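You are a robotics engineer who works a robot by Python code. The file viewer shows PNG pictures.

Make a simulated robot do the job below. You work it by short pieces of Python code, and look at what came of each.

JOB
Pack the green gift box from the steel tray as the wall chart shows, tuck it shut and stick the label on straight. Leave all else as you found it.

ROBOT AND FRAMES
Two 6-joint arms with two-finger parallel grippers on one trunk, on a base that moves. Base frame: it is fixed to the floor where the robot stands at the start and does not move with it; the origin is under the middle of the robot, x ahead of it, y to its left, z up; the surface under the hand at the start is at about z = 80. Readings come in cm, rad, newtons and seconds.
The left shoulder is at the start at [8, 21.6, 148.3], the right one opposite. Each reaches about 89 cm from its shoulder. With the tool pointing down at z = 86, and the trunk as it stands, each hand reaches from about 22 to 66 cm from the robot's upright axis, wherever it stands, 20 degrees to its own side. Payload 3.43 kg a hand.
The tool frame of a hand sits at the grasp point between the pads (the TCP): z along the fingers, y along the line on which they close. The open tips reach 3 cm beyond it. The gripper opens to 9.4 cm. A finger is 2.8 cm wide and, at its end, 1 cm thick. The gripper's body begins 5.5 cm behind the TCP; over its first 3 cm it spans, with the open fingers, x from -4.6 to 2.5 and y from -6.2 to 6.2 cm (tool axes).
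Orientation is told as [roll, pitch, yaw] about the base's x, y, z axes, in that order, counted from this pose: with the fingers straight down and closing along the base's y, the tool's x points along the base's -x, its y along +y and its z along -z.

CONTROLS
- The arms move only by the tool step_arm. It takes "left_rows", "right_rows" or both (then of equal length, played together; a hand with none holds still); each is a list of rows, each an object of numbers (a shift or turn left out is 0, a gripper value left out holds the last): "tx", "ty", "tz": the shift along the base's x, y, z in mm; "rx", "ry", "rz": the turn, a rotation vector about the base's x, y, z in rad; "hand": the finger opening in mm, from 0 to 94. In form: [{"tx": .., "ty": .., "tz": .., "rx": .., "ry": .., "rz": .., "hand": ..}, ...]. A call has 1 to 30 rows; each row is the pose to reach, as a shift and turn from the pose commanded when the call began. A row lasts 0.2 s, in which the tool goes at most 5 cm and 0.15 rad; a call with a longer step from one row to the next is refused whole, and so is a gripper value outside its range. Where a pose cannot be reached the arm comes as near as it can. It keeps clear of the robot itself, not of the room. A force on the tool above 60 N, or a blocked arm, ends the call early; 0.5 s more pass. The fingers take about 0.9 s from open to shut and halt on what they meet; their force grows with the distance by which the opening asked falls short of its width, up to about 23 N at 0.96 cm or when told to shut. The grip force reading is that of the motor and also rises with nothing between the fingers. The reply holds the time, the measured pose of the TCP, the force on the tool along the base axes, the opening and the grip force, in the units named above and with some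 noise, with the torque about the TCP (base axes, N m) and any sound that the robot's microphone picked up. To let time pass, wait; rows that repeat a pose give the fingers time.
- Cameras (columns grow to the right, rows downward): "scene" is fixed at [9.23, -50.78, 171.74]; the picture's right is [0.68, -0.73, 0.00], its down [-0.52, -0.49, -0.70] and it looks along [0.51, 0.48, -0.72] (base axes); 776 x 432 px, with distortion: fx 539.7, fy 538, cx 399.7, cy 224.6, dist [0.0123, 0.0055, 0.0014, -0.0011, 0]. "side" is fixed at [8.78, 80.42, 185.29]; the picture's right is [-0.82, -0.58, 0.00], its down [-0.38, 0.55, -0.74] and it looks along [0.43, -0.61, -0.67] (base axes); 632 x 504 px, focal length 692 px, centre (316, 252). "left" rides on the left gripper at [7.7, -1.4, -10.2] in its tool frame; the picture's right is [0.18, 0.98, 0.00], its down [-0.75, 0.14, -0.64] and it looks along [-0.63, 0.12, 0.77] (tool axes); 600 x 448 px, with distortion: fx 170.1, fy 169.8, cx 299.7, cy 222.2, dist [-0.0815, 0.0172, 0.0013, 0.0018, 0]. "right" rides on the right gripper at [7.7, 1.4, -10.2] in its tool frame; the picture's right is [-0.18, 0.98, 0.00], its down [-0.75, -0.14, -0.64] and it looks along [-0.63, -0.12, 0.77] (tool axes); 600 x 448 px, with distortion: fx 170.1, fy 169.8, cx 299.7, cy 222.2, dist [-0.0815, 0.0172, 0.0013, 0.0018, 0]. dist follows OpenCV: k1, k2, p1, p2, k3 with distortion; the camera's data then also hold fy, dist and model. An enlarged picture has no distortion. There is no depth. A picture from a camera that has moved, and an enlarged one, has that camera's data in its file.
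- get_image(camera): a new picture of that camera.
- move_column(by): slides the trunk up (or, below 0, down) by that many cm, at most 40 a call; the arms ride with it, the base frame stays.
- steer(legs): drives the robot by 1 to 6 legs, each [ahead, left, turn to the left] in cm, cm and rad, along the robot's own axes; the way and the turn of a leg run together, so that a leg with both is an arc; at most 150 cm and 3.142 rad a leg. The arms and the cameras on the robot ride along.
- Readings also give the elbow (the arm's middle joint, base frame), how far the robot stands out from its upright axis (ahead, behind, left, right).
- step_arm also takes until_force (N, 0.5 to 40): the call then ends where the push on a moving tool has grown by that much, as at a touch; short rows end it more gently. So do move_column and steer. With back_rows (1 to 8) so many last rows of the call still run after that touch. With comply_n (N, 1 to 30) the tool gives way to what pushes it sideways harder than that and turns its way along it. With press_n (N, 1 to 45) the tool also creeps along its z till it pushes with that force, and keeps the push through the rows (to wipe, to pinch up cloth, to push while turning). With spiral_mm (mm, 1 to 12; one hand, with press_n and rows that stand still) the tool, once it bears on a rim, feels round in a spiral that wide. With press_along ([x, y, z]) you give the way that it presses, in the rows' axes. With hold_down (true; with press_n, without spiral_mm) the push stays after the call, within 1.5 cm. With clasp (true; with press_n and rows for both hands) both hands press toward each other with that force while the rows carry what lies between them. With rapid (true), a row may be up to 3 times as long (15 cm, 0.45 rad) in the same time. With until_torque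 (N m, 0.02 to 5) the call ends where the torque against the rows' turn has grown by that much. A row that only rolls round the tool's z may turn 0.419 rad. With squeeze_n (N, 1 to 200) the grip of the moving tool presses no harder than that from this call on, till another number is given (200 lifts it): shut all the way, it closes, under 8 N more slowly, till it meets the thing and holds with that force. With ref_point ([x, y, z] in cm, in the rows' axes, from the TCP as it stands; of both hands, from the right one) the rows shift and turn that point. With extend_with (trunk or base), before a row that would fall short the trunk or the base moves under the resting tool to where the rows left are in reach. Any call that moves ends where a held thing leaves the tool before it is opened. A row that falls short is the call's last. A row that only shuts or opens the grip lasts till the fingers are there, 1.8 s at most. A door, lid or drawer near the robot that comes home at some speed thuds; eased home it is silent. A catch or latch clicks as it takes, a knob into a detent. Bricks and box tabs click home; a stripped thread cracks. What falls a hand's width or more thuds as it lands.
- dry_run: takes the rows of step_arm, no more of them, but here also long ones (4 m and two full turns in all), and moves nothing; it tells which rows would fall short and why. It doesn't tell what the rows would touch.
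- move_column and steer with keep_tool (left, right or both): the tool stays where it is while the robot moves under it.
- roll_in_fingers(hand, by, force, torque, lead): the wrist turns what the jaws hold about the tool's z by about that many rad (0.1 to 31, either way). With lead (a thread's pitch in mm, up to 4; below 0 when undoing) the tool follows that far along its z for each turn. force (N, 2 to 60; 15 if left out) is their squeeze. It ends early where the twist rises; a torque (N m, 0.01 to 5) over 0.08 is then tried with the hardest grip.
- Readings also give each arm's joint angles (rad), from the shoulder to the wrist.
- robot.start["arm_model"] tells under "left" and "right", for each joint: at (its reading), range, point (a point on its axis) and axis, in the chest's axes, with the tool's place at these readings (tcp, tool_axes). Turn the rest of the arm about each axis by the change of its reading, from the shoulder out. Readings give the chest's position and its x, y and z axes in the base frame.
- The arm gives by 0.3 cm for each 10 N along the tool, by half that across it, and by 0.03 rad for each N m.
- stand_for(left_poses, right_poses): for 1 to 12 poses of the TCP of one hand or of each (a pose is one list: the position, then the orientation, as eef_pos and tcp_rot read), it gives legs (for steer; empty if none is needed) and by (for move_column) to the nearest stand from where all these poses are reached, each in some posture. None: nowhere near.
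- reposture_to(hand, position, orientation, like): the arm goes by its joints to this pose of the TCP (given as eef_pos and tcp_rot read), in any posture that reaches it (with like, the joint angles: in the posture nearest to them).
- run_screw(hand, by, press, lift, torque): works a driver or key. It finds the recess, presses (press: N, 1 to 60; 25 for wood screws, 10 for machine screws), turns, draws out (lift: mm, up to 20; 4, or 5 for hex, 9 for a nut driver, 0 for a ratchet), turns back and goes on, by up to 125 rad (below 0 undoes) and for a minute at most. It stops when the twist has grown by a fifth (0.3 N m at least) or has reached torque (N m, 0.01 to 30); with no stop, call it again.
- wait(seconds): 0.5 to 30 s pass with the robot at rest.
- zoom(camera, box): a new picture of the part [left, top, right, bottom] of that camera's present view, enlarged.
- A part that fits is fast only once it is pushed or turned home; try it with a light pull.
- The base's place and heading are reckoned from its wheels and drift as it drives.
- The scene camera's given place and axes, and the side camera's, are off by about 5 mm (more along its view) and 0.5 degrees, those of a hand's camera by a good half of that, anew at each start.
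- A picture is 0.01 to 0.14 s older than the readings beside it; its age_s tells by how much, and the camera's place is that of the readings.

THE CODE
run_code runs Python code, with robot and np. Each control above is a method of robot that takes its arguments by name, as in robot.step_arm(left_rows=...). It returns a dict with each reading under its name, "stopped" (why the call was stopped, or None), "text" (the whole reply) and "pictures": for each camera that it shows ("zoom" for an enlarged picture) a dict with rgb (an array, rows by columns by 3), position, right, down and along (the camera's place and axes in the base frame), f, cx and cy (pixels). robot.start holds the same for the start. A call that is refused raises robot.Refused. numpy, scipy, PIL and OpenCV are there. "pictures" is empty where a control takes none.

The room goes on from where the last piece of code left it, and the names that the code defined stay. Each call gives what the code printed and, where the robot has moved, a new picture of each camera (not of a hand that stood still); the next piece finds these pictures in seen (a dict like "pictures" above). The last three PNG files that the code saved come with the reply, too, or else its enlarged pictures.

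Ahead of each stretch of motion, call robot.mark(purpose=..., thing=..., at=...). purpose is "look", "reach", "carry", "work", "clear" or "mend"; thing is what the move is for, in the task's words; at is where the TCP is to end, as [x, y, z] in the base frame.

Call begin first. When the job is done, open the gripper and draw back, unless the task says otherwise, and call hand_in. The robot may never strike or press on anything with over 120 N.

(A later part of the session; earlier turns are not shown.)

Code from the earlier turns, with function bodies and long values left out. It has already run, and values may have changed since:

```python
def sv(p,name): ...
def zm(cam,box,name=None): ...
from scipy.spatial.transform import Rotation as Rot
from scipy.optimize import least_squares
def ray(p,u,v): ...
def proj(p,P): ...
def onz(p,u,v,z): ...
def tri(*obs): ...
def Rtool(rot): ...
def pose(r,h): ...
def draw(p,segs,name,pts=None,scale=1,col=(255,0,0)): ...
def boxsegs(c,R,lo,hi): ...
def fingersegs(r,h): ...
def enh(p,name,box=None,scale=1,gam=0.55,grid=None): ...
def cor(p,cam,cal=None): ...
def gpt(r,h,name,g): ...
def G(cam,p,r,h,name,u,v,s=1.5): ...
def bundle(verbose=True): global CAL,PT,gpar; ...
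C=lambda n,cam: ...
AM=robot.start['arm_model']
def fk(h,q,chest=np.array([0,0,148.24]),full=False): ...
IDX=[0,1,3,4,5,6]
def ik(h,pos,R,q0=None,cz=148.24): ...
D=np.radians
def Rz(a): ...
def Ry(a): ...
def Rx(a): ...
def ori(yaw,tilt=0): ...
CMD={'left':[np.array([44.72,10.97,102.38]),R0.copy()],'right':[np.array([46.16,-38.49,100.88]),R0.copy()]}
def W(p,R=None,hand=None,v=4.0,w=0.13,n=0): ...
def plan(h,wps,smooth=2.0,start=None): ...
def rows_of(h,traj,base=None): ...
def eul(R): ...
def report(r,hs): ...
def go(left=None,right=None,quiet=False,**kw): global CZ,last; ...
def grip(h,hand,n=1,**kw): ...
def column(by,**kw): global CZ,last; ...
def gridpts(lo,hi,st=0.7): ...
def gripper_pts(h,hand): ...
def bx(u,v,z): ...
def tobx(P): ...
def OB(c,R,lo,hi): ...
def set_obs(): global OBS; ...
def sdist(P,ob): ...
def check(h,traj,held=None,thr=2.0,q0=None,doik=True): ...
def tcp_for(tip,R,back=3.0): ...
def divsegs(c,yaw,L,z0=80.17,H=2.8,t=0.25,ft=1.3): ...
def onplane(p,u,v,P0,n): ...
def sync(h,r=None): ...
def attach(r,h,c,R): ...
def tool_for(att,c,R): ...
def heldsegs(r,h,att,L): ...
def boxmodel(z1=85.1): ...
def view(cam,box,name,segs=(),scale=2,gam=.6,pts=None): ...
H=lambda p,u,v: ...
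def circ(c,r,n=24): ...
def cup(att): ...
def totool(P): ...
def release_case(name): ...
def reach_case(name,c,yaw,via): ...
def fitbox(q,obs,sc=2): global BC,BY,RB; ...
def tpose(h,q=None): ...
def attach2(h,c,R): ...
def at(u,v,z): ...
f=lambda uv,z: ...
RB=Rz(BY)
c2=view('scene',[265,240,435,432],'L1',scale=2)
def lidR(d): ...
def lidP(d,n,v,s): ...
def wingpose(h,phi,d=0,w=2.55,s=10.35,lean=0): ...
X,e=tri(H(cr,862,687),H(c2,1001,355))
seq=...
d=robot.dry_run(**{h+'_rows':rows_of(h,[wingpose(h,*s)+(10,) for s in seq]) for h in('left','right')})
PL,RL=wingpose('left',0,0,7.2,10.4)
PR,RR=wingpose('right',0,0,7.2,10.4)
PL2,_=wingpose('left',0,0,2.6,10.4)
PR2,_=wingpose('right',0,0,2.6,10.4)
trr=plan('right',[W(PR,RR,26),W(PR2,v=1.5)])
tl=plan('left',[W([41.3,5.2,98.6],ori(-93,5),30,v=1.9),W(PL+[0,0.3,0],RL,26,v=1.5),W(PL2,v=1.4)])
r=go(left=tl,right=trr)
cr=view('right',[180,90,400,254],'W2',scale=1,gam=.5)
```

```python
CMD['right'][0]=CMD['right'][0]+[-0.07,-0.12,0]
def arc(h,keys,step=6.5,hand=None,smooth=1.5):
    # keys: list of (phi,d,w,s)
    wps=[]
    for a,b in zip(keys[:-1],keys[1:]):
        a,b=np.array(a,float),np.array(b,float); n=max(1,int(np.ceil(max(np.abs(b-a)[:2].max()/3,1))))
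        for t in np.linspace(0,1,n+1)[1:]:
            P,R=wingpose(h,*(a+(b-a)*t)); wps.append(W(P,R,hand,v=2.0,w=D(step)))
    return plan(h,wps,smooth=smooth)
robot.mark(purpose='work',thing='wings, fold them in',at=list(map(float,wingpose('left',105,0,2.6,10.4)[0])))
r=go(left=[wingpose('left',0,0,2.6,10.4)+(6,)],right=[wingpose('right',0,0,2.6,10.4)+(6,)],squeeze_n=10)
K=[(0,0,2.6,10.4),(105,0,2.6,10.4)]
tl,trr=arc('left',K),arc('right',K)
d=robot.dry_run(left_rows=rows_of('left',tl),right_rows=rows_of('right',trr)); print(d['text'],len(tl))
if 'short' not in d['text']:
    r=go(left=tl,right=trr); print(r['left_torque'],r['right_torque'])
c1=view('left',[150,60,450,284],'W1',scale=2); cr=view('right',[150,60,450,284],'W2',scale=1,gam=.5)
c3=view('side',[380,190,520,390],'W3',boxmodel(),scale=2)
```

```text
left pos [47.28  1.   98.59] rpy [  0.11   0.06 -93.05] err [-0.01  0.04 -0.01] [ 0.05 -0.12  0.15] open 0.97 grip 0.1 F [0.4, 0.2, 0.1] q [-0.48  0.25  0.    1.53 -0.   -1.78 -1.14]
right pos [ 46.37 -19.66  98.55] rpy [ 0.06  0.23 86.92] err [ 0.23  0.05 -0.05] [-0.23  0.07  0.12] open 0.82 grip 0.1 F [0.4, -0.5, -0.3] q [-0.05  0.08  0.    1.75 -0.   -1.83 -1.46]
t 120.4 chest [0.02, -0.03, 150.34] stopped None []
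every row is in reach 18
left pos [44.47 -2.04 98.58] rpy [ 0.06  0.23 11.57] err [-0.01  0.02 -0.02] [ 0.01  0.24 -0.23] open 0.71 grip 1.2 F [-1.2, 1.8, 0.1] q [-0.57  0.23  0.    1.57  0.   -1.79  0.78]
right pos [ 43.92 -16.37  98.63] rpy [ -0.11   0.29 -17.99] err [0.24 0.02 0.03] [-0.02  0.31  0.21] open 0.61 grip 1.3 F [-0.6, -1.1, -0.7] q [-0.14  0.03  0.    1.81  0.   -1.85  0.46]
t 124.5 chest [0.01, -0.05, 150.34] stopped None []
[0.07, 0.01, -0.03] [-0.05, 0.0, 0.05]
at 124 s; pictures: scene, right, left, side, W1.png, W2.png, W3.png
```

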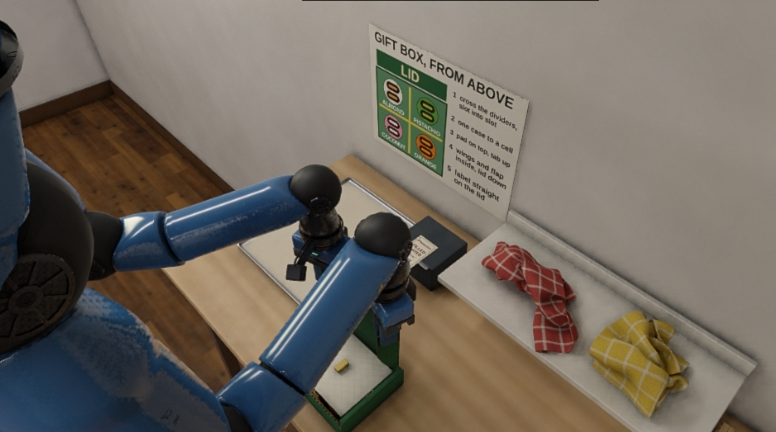

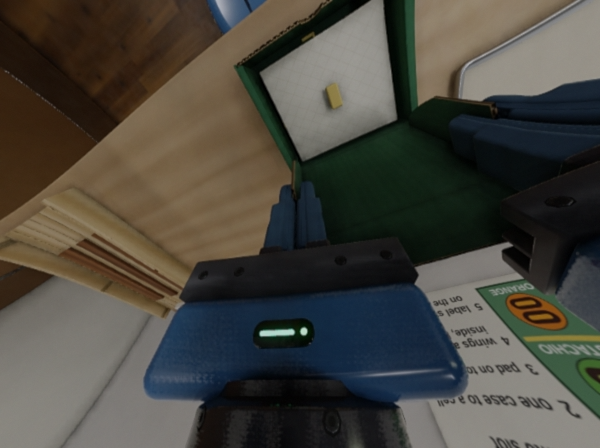

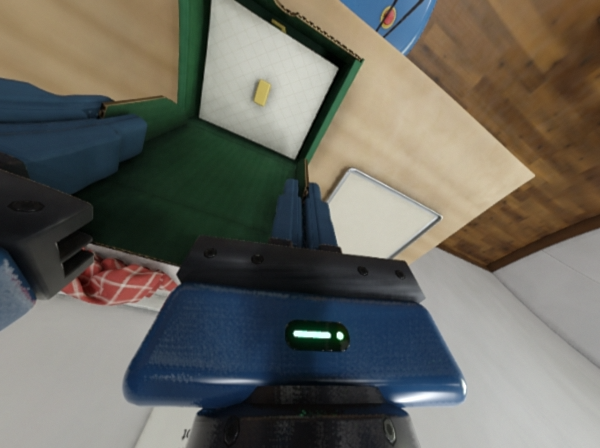

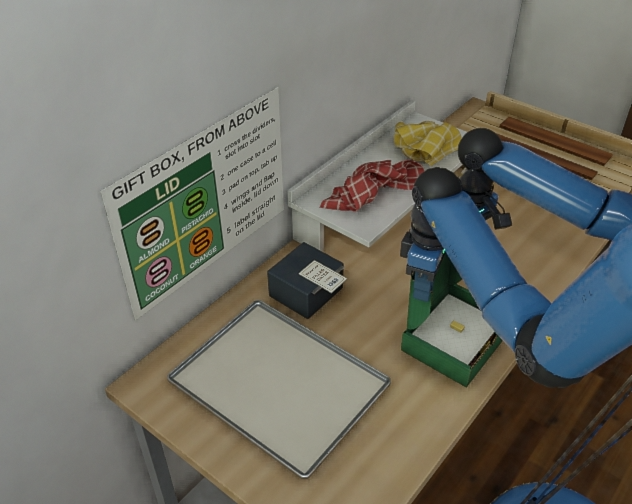

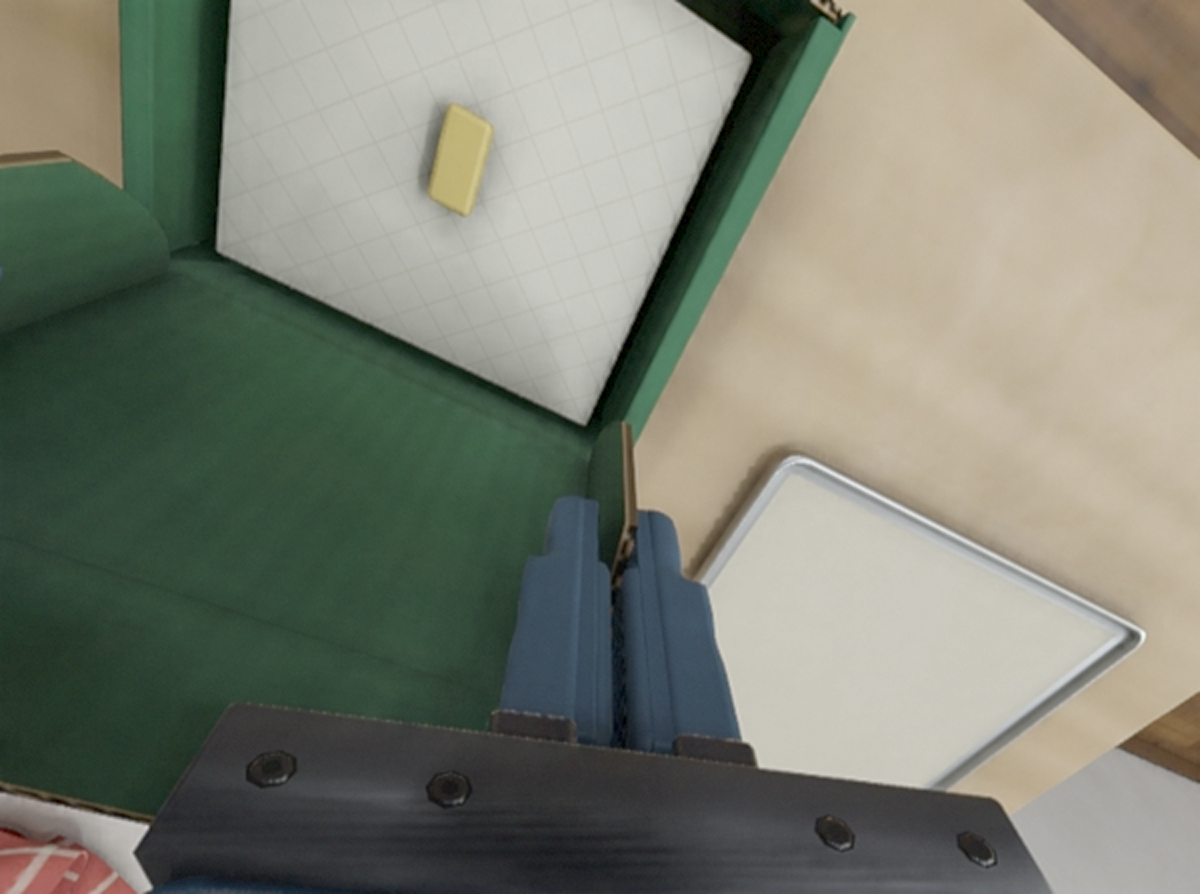

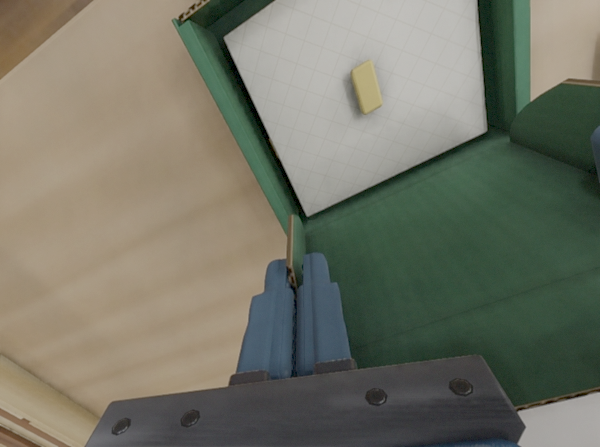

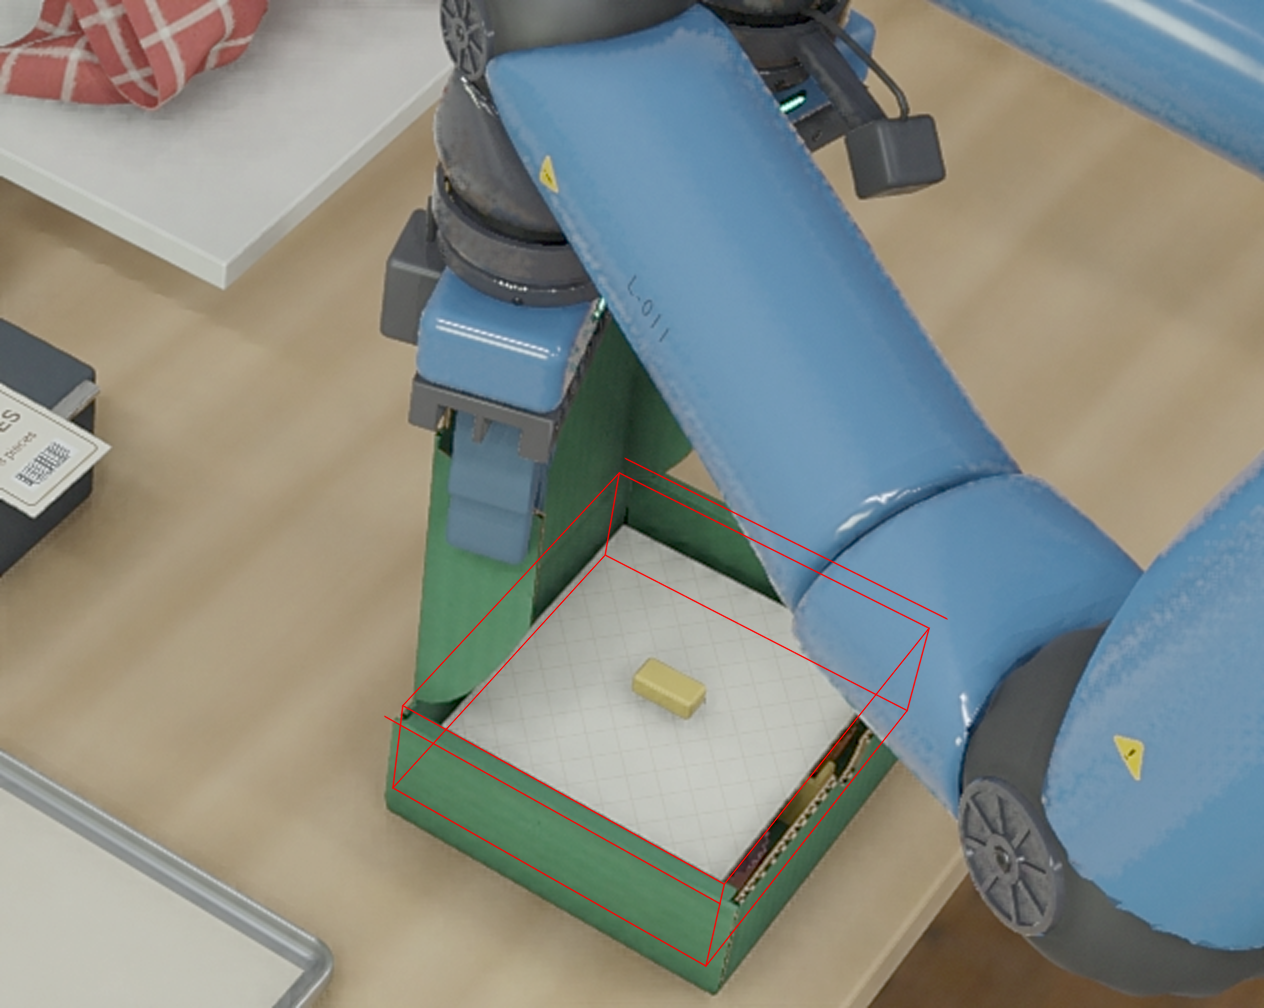

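```python
r=go(left=[(CMD['left'][0],CMD['left'][1],36)],right=[(CMD['right'][0],CMD['right'][1],36)])
c1=view('left',[150,60,450,284],'W1',scale=2); cr=view('right',[150,60,450,284],'W2',scale=2,gam=.5)
```

```text
left pos [44.49 -2.02 98.55] rpy [ 0.11  0.23 11.57] err [ 0.01  0.04 -0.05] [ 0.07  0.25 -0.23] open 3.63 grip 0.8 F [0.7, 1.4, 1.1] q [-0.57  0.23  0.    1.56  0.   -1.79  0.78]
right pos [ 43.93 -16.39  98.61] rpy [ -0.11   0.29 -17.99] err [ 0.25 -0.    0.01] [-0.02  0.31  0.21] open 3.64 grip 0.7 F [0.7, -1.4, -0.2] q [-0.14  0.03  0.    1.81  0.   -1.85  0.46]
t 125.4 chest [0.02, -0.03, 150.34] stopped None []
at 125 s; pictures: scene, right, left, side, W1.png, W2.png
```

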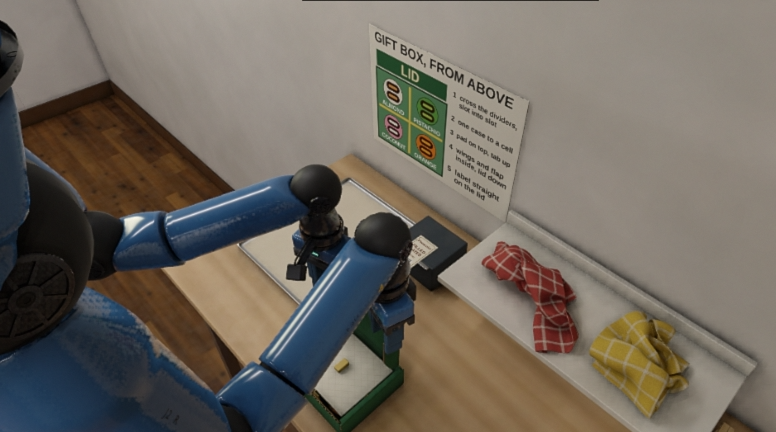

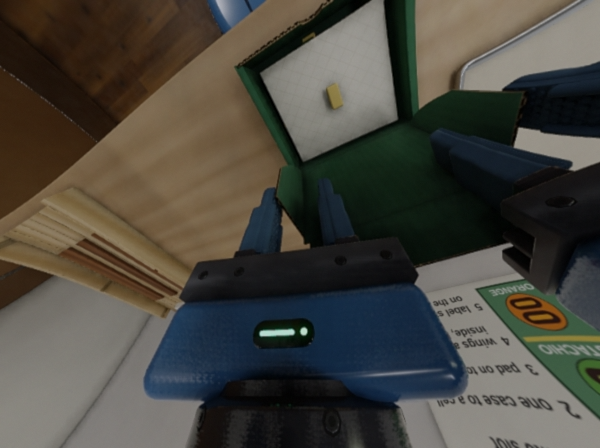

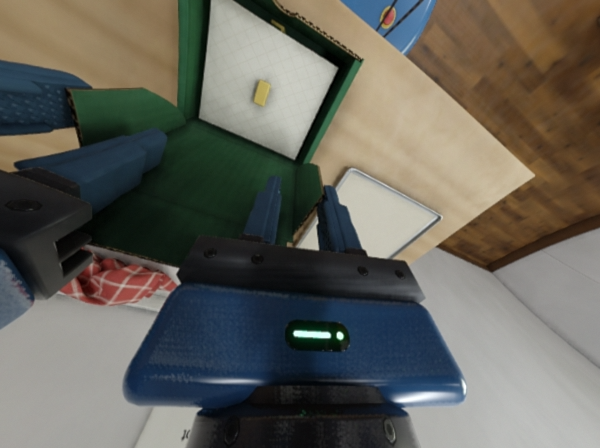

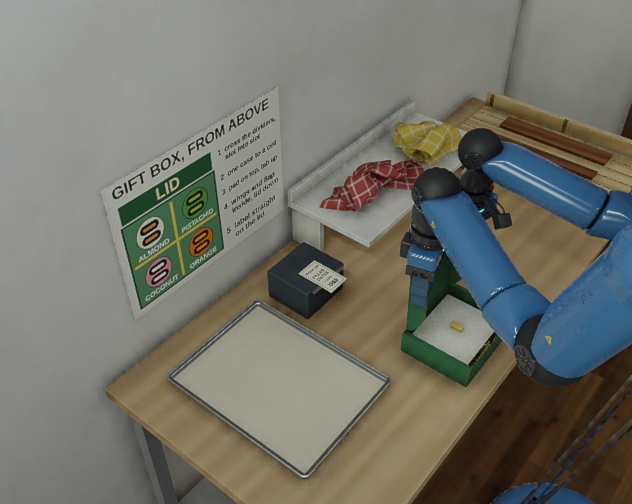

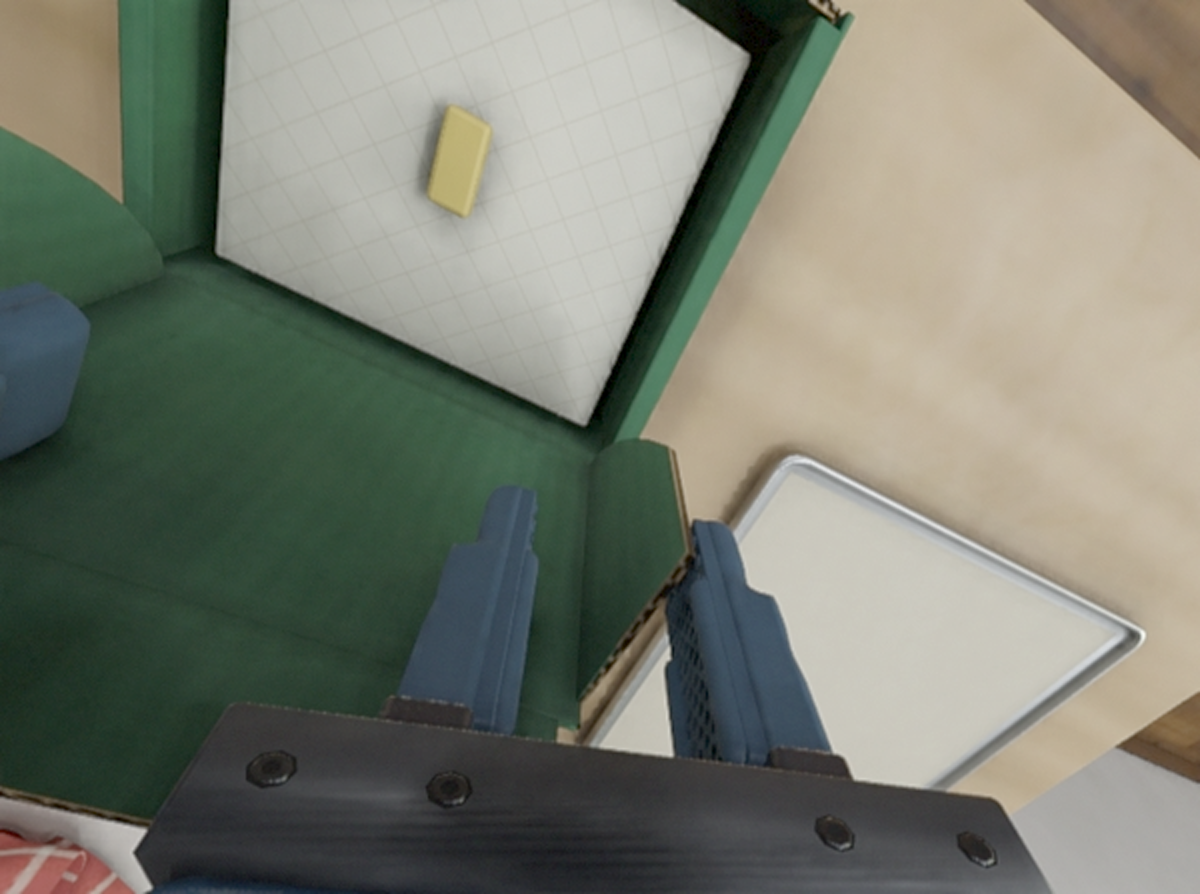

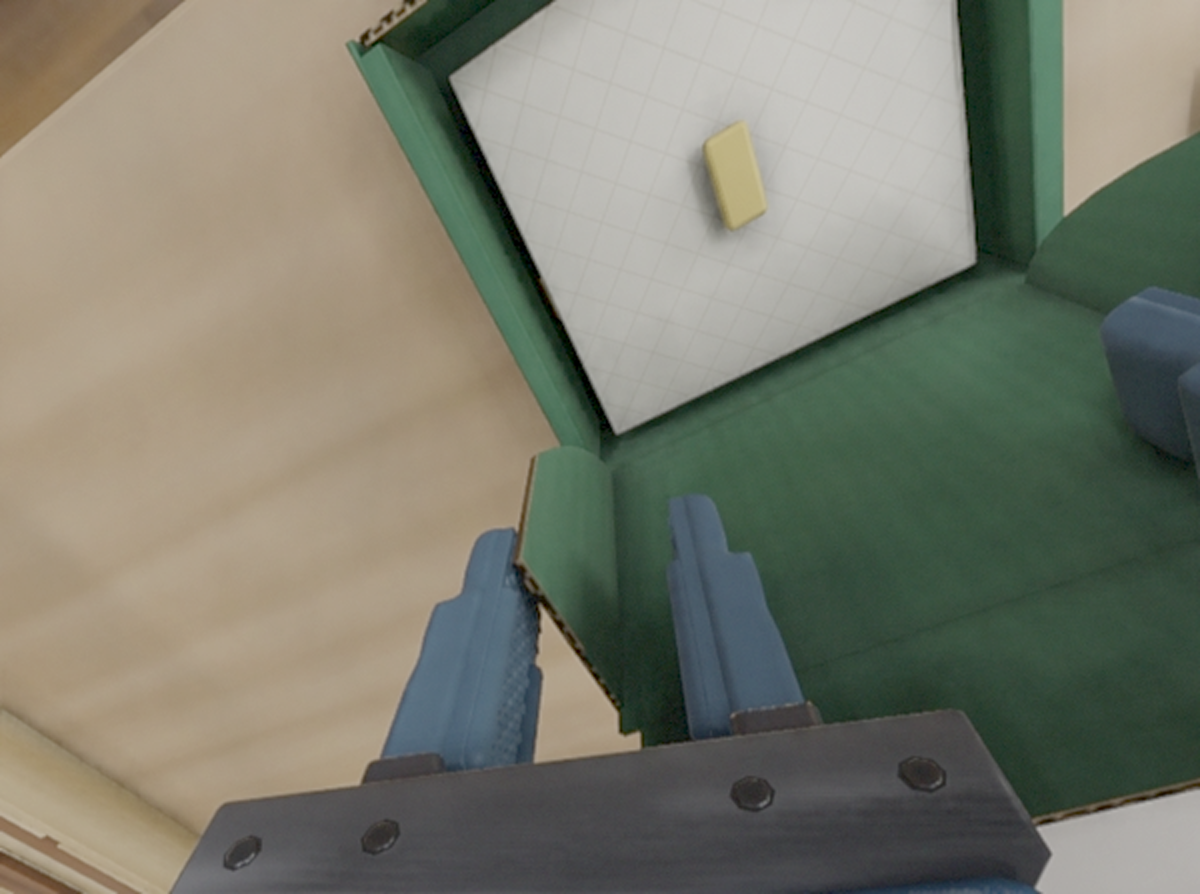

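```python
for sh in (10,12,14):
    seq=[(95,0,2.6,10.4),(95,20,2.6,10.4),(95,40,2.6,10.4),(95,55,2.6,10.4),(95,64,2.6,10.4),(92,64,2.6,13.9)]
    rows={}
    for h,sg in(('left',1),('right',-1)):
        T=[wingpose(h,*s) for s in seq]; T.append((T[-1][0]+sg*5*RB[:,1],T[-1][1]))
        rows[h+'_rows']=rows_of(h,[(p+[sh-0.5,0,0],R,10) for p,R in T])
    print(sh,robot.dry_run(**rows)['text'][:260])
p=robot.get_image(camera='left')
```

```text
10 every row is in reach
12 every row is in reach
14 every row is in reach
at 125 s; pictures: scene, side
```

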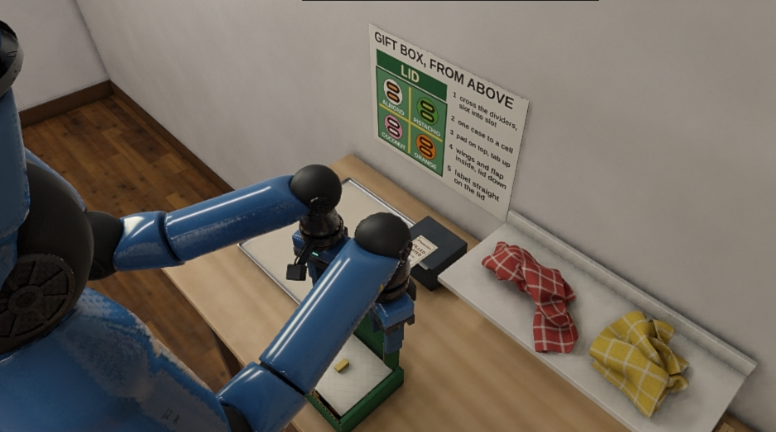

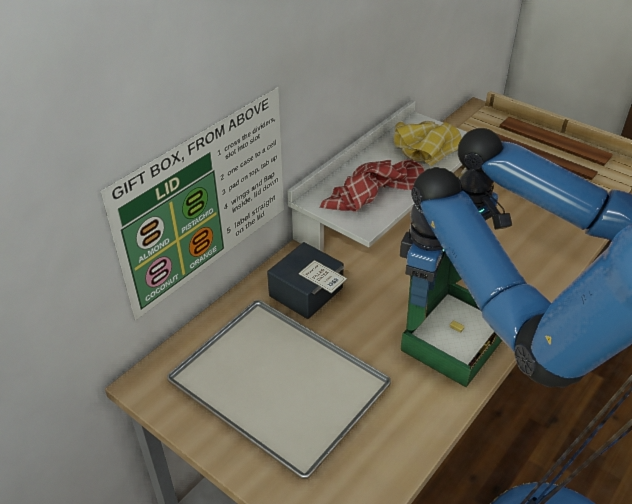

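```python
pre=cor(robot.get_image(camera='left')['pictures']['left'],'left'); pz=view('left',[0,0,600,448],'S0',scale=1)
robot.mark(purpose='work',thing='wings, room to lower the lid',at=list(map(float,CMD['left'][0])))
r=robot.steer(legs=[[-10.5,0,0]],keep_tool='both'); last=r; CZ=r['chest position'][2]
report(r,['left','right']); print(r['robot x, y, heading'])
c1b=view('left',[150,60,450,284],'W1',scale=2); crb=view('right',[150,60,450,284],'W2',scale=1,gam=.5)
c2=view('scene',[265,240,445,432],'L1',scale=2)
```

```text
left pos [44.62 -1.95 98.53] rpy [ 0.11  0.23 11.57] err [ 0.14  0.11 -0.07] [ 0.07  0.25 -0.23] open 3.65 grip 1.0 F [-0.8, 2.0, 0.8] q [-0.47  0.5   0.    1.14  0.   -1.65  0.67]
right pos [ 44.   -16.25  98.64] rpy [ -0.11   0.23 -17.99] err [0.32 0.14 0.04] [-0.04  0.25  0.21] open 3.64 grip 0.8 F [-0.4, -1.5, 0.9] q [-0.11  0.32  0.    1.44  0.   -1.76  0.43]
t 128.1 chest [-10.4, 0.16, 150.24] stopped None []
[-10.44, 0.31, -0.0]
at 128 s; pictures: scene, side, W1.png, W2.png, L1.png
```

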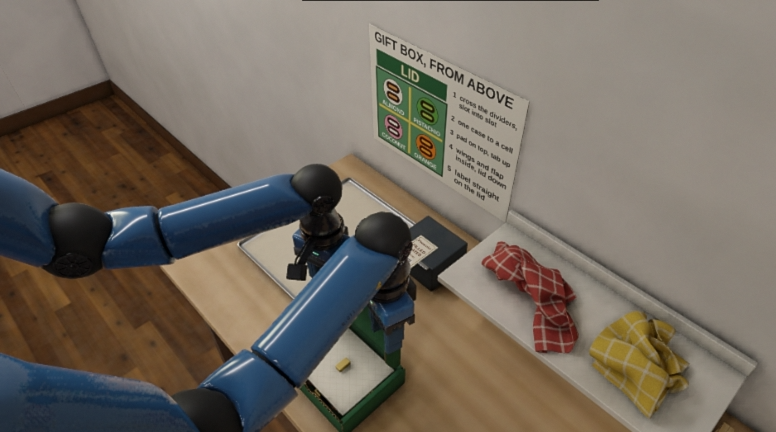

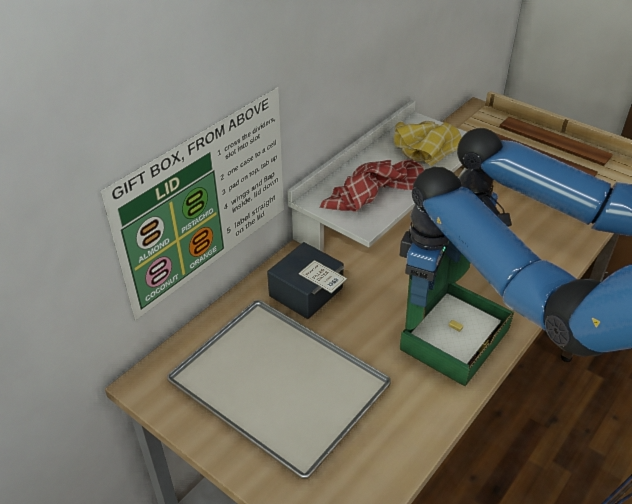

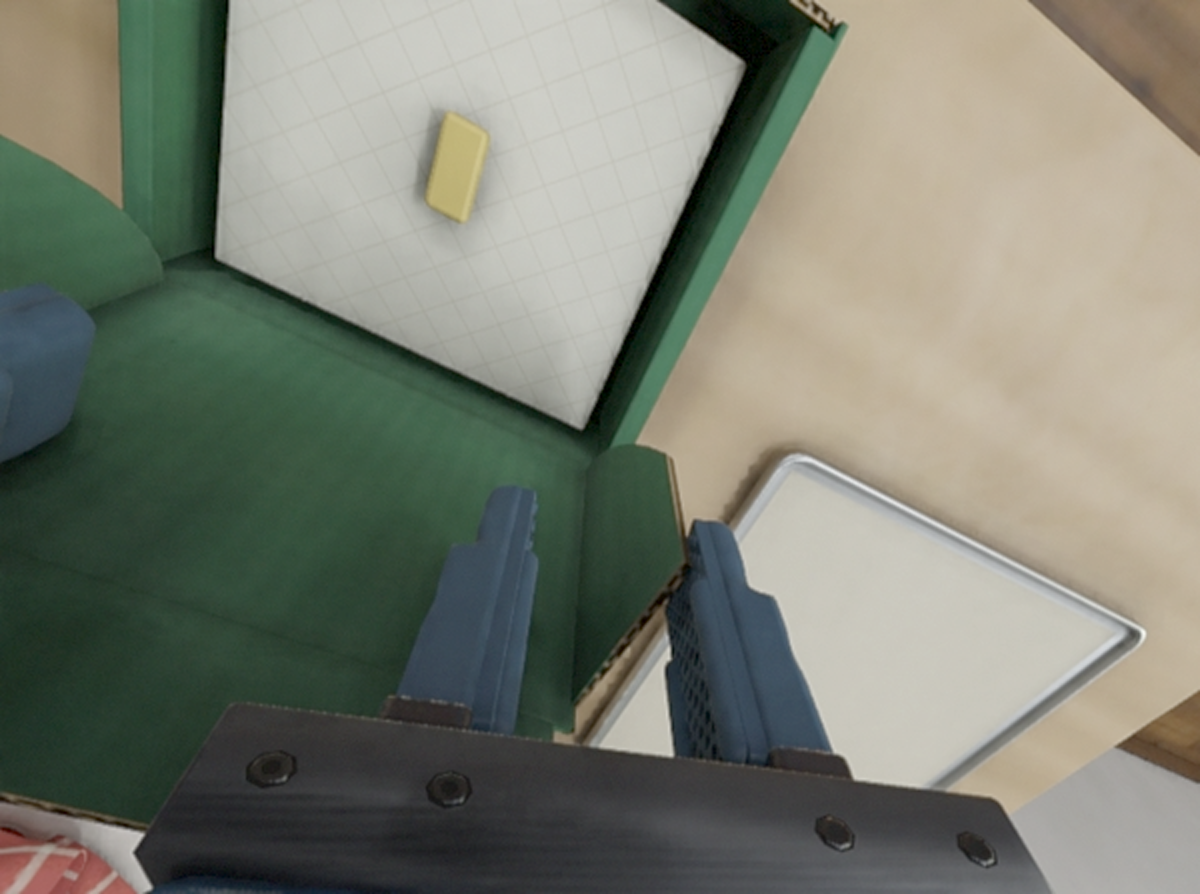

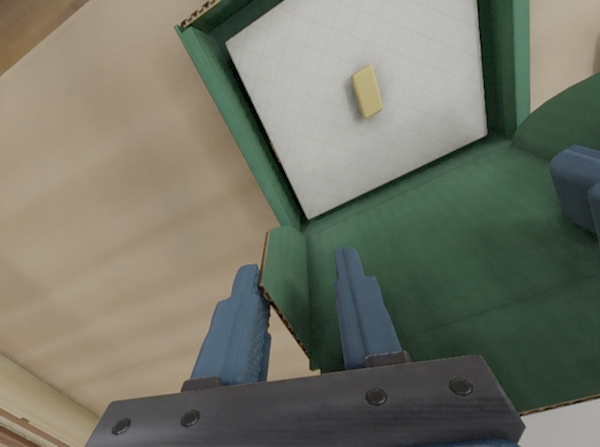

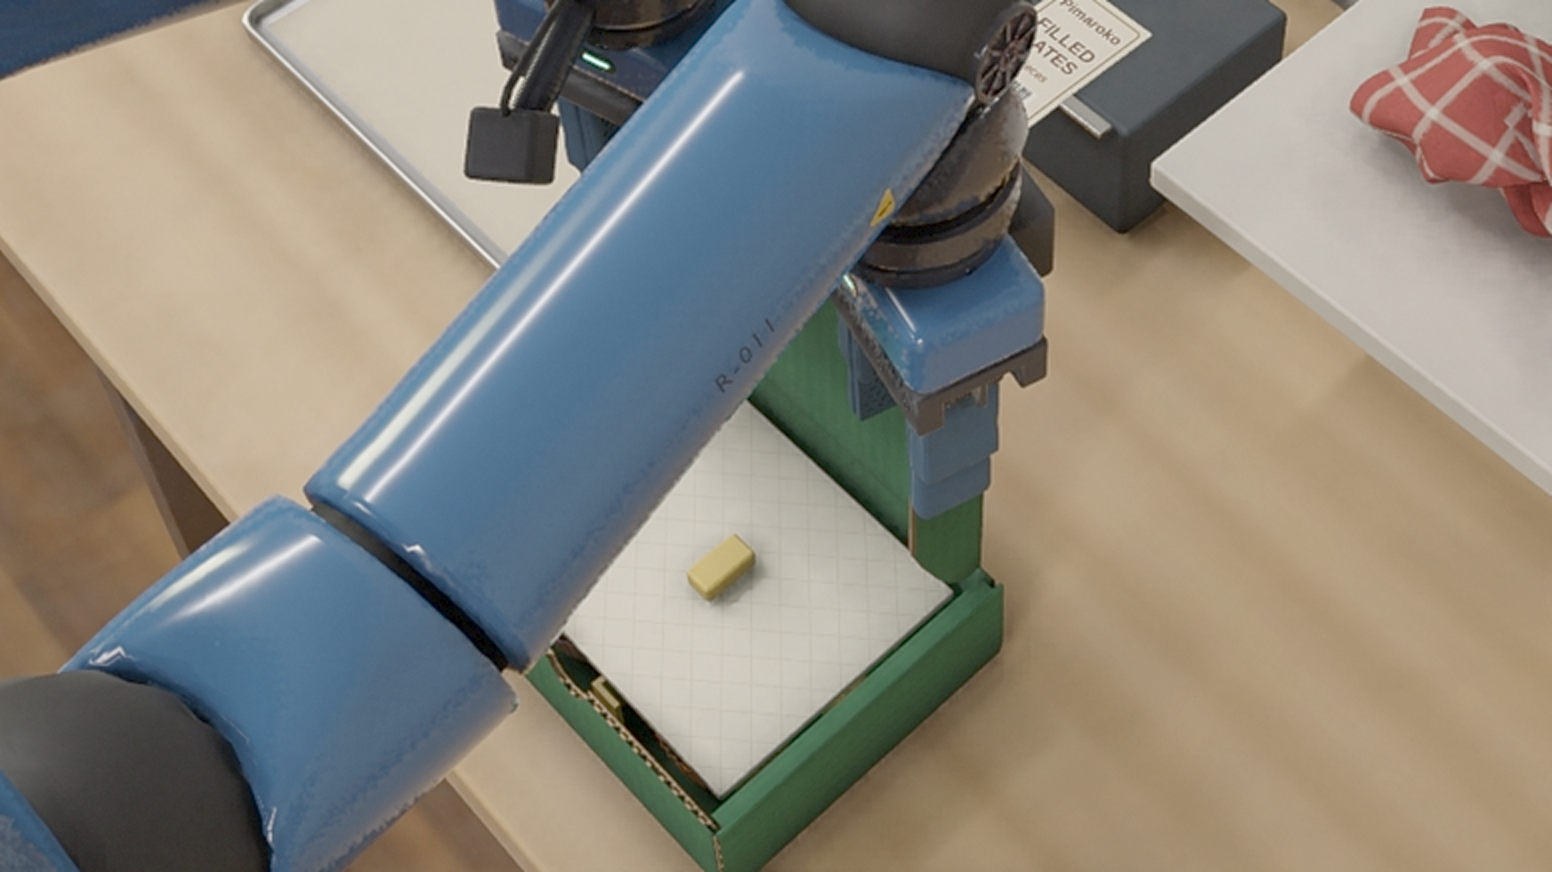

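```python
def ik(h,pos,R,q0=None,cz=None):
    m=AM[h]; q0=np.array(m['at'] if q0 is None else q0,float)
    ch=np.array(last['chest position'],float)
    if cz is not None: ch[2]=cz
    lo=np.array(m['range'])[IDX,0]; hi=np.array(m['range'])[IDX,1]
    def f(x):
        q=np.zeros(7); q[IDX]=x; p,Rr=fk(h,q,ch)
        return np.concatenate([p-pos,20*Rot.from_matrix(Rr@R.T).as_rotvec()])
    s=least_squares(f,np.clip(q0[IDX],lo+1e-4,hi-1e-4),bounds=(lo,hi))
    q=np.zeros(7); q[IDX]=s.x
    return q,np.linalg.norm(s.fun)
c3=view('side',[380,260,530,395],'W3',boxmodel(),scale=2)
f=lambda uv,z:tobx(onz(*H(c1b,*uv),z))
print('left cam: pad',[f(uv,83.45) for uv in[(745,65),(583,430),(216,258)]],'FLo',f((847,25),85.1),'Lout',f((637,440),85.1),'Rout',f((122,200),85.1),f((119,5),85.1))
print('scene: BRo',tobx(onz(*H(c2,1003,587),85.08)),'FRo',tobx(onz(*H(c2,721,840),85.08)),'pad',[tobx(onz(*H(c2,*uv),83.45)) for uv in[(952,592),(722,797)]])
print('right cam: pad',[tobx(onz(crb,*uv,83.45)) for uv in[(226,41),(309,219),(487,133)]])
print('crease L',tobx(onz(*H(c1b,577,700),98.55)),'wing tip L',tobx(onz(*H(c1b,684,566),97.05)),'crease R',tobx(onz(crb,311,356,98.55)),'tip R',tobx(onz(crb,260,286,97.05)))
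for h in('left','right'): print(h,tobx(tpose(h)[0]),tobx(CMD[h][0]))
```

```text
left cam: pad [array([-5.83,  6.87, 83.45]), array([ 6.24,  7.  , 83.45]), array([ 6.29, -7.08, 83.45])] FLo [-7.47  8.73 85.1 ] Lout [ 5.12  8.85 85.1 ] Rout [ 5.34 -9.12 85.1 ] [ 0.68 -9.1  85.1 ]
scene: BRo [ 7.15 -9.05 85.08] FRo [-7.34 -9.18 85.08] pad [array([ 6.2 , -7.14, 83.45]), array([-5.86, -7.29, 83.45])]
right cam: pad [array([-5.79, -7.  , 83.45]), array([ 6.32, -6.95, 83.45]), array([ 6.14,  7.02, 83.45])]
crease L [ 6.95  7.52 98.55] wing tip L [ 3.43  8.54 97.05] crease R [ 7.2  -7.53 98.55] tip R [ 3.47 -8.37 97.05]
left [ 4.62  7.16 98.7 ] [ 4.49  7.17 98.6 ]
right [ 4.61 -7.06 98.44] [ 4.49 -7.17 98.6 ]
at 128 s; pictures: W3.png
```

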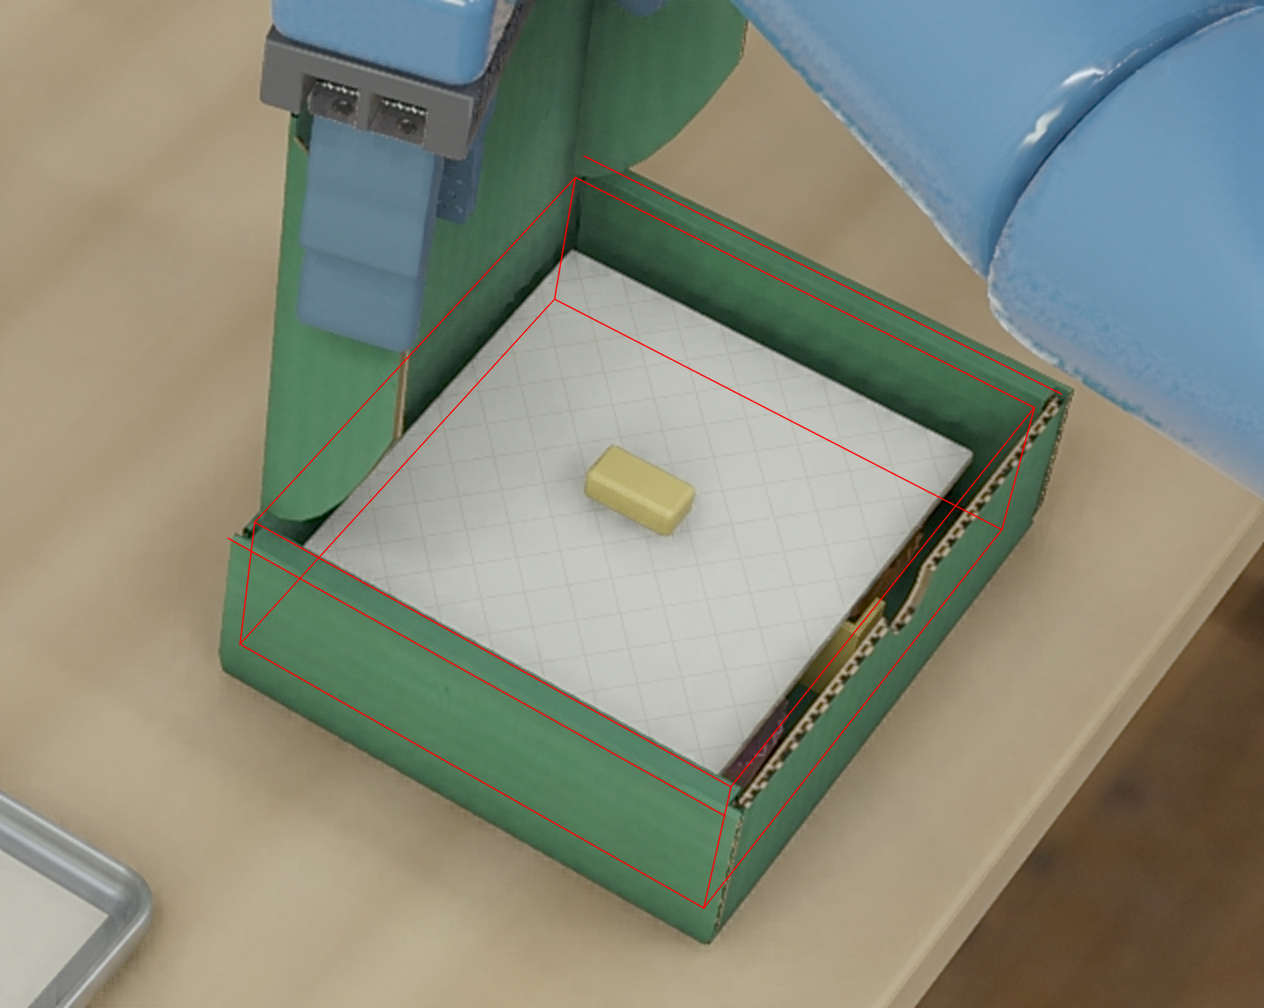

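```python
BC=bx(-0.12,-0.08,80); BY=-3.05; RB=Rz(BY); set_obs(); UH=7.1; VC=7.6
CMD['left'][0]=CMD['left'][0]+[0.05,0.03,0]; CMD['right'][0]=CMD['right'][0]+[0.2,0.08,0]
PH=95
tl=plan('left',[W(*wingpose('left',PH,0,2.6,10.4),hand=8,n=3)],smooth=1); trr=plan('right',[W(*wingpose('right',PH,0,2.6,10.4),hand=8,n=3)],smooth=1)
tl+=[tl[-1][:2]+(0,)]; trr+=[trr[-1][:2]+(0,)]
robot.mark(purpose='work',thing='wings, hold them in and lower the lid',at=list(map(float,wingpose('left',PH,63,2.6,10.4)[0])))
r=go(left=tl,right=trr,squeeze_n=8); print(r['left_torque'],r['right_torque'])
c1=view('left',[150,60,450,284],'W1',boxmodel(),scale=2); cr=view('right',[150,60,450,284],'W2',scale=1,gam=.5)
c3=view('side',[380,260,530,395],'W3',boxmodel(),scale=2)
```

```text
left pos [44.39 -1.86 98.61] rpy [0.23 0.11 1.78] err [ 0.13 -0.04  0.01] [ 0.23  0.12 -0.17] open 0.21 grip 23.2 F [-0.7, -0.6, 0.4] q [-0.47  0.49  0.    1.16 -0.01 -1.66  0.5 ]
right pos [ 43.69 -16.72  98.56] rpy [-0.29  0.23 -7.73] err [ 0.22  0.03 -0.04] [-0.25  0.27  0.32] open 0.23 grip 7.6 F [-0.2, -0.8, 0.0] q [-0.11  0.3   0.    1.45 -0.01 -1.76  0.24]
t 130.9 chest [-10.36, 0.16, 150.24] stopped None []
[-0.03, 0.06, -0.04] [0.0, 0.0, 0.01]
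at 131 s; pictures: scene, right, left, side, W1.png, W2.png, W3.png
```

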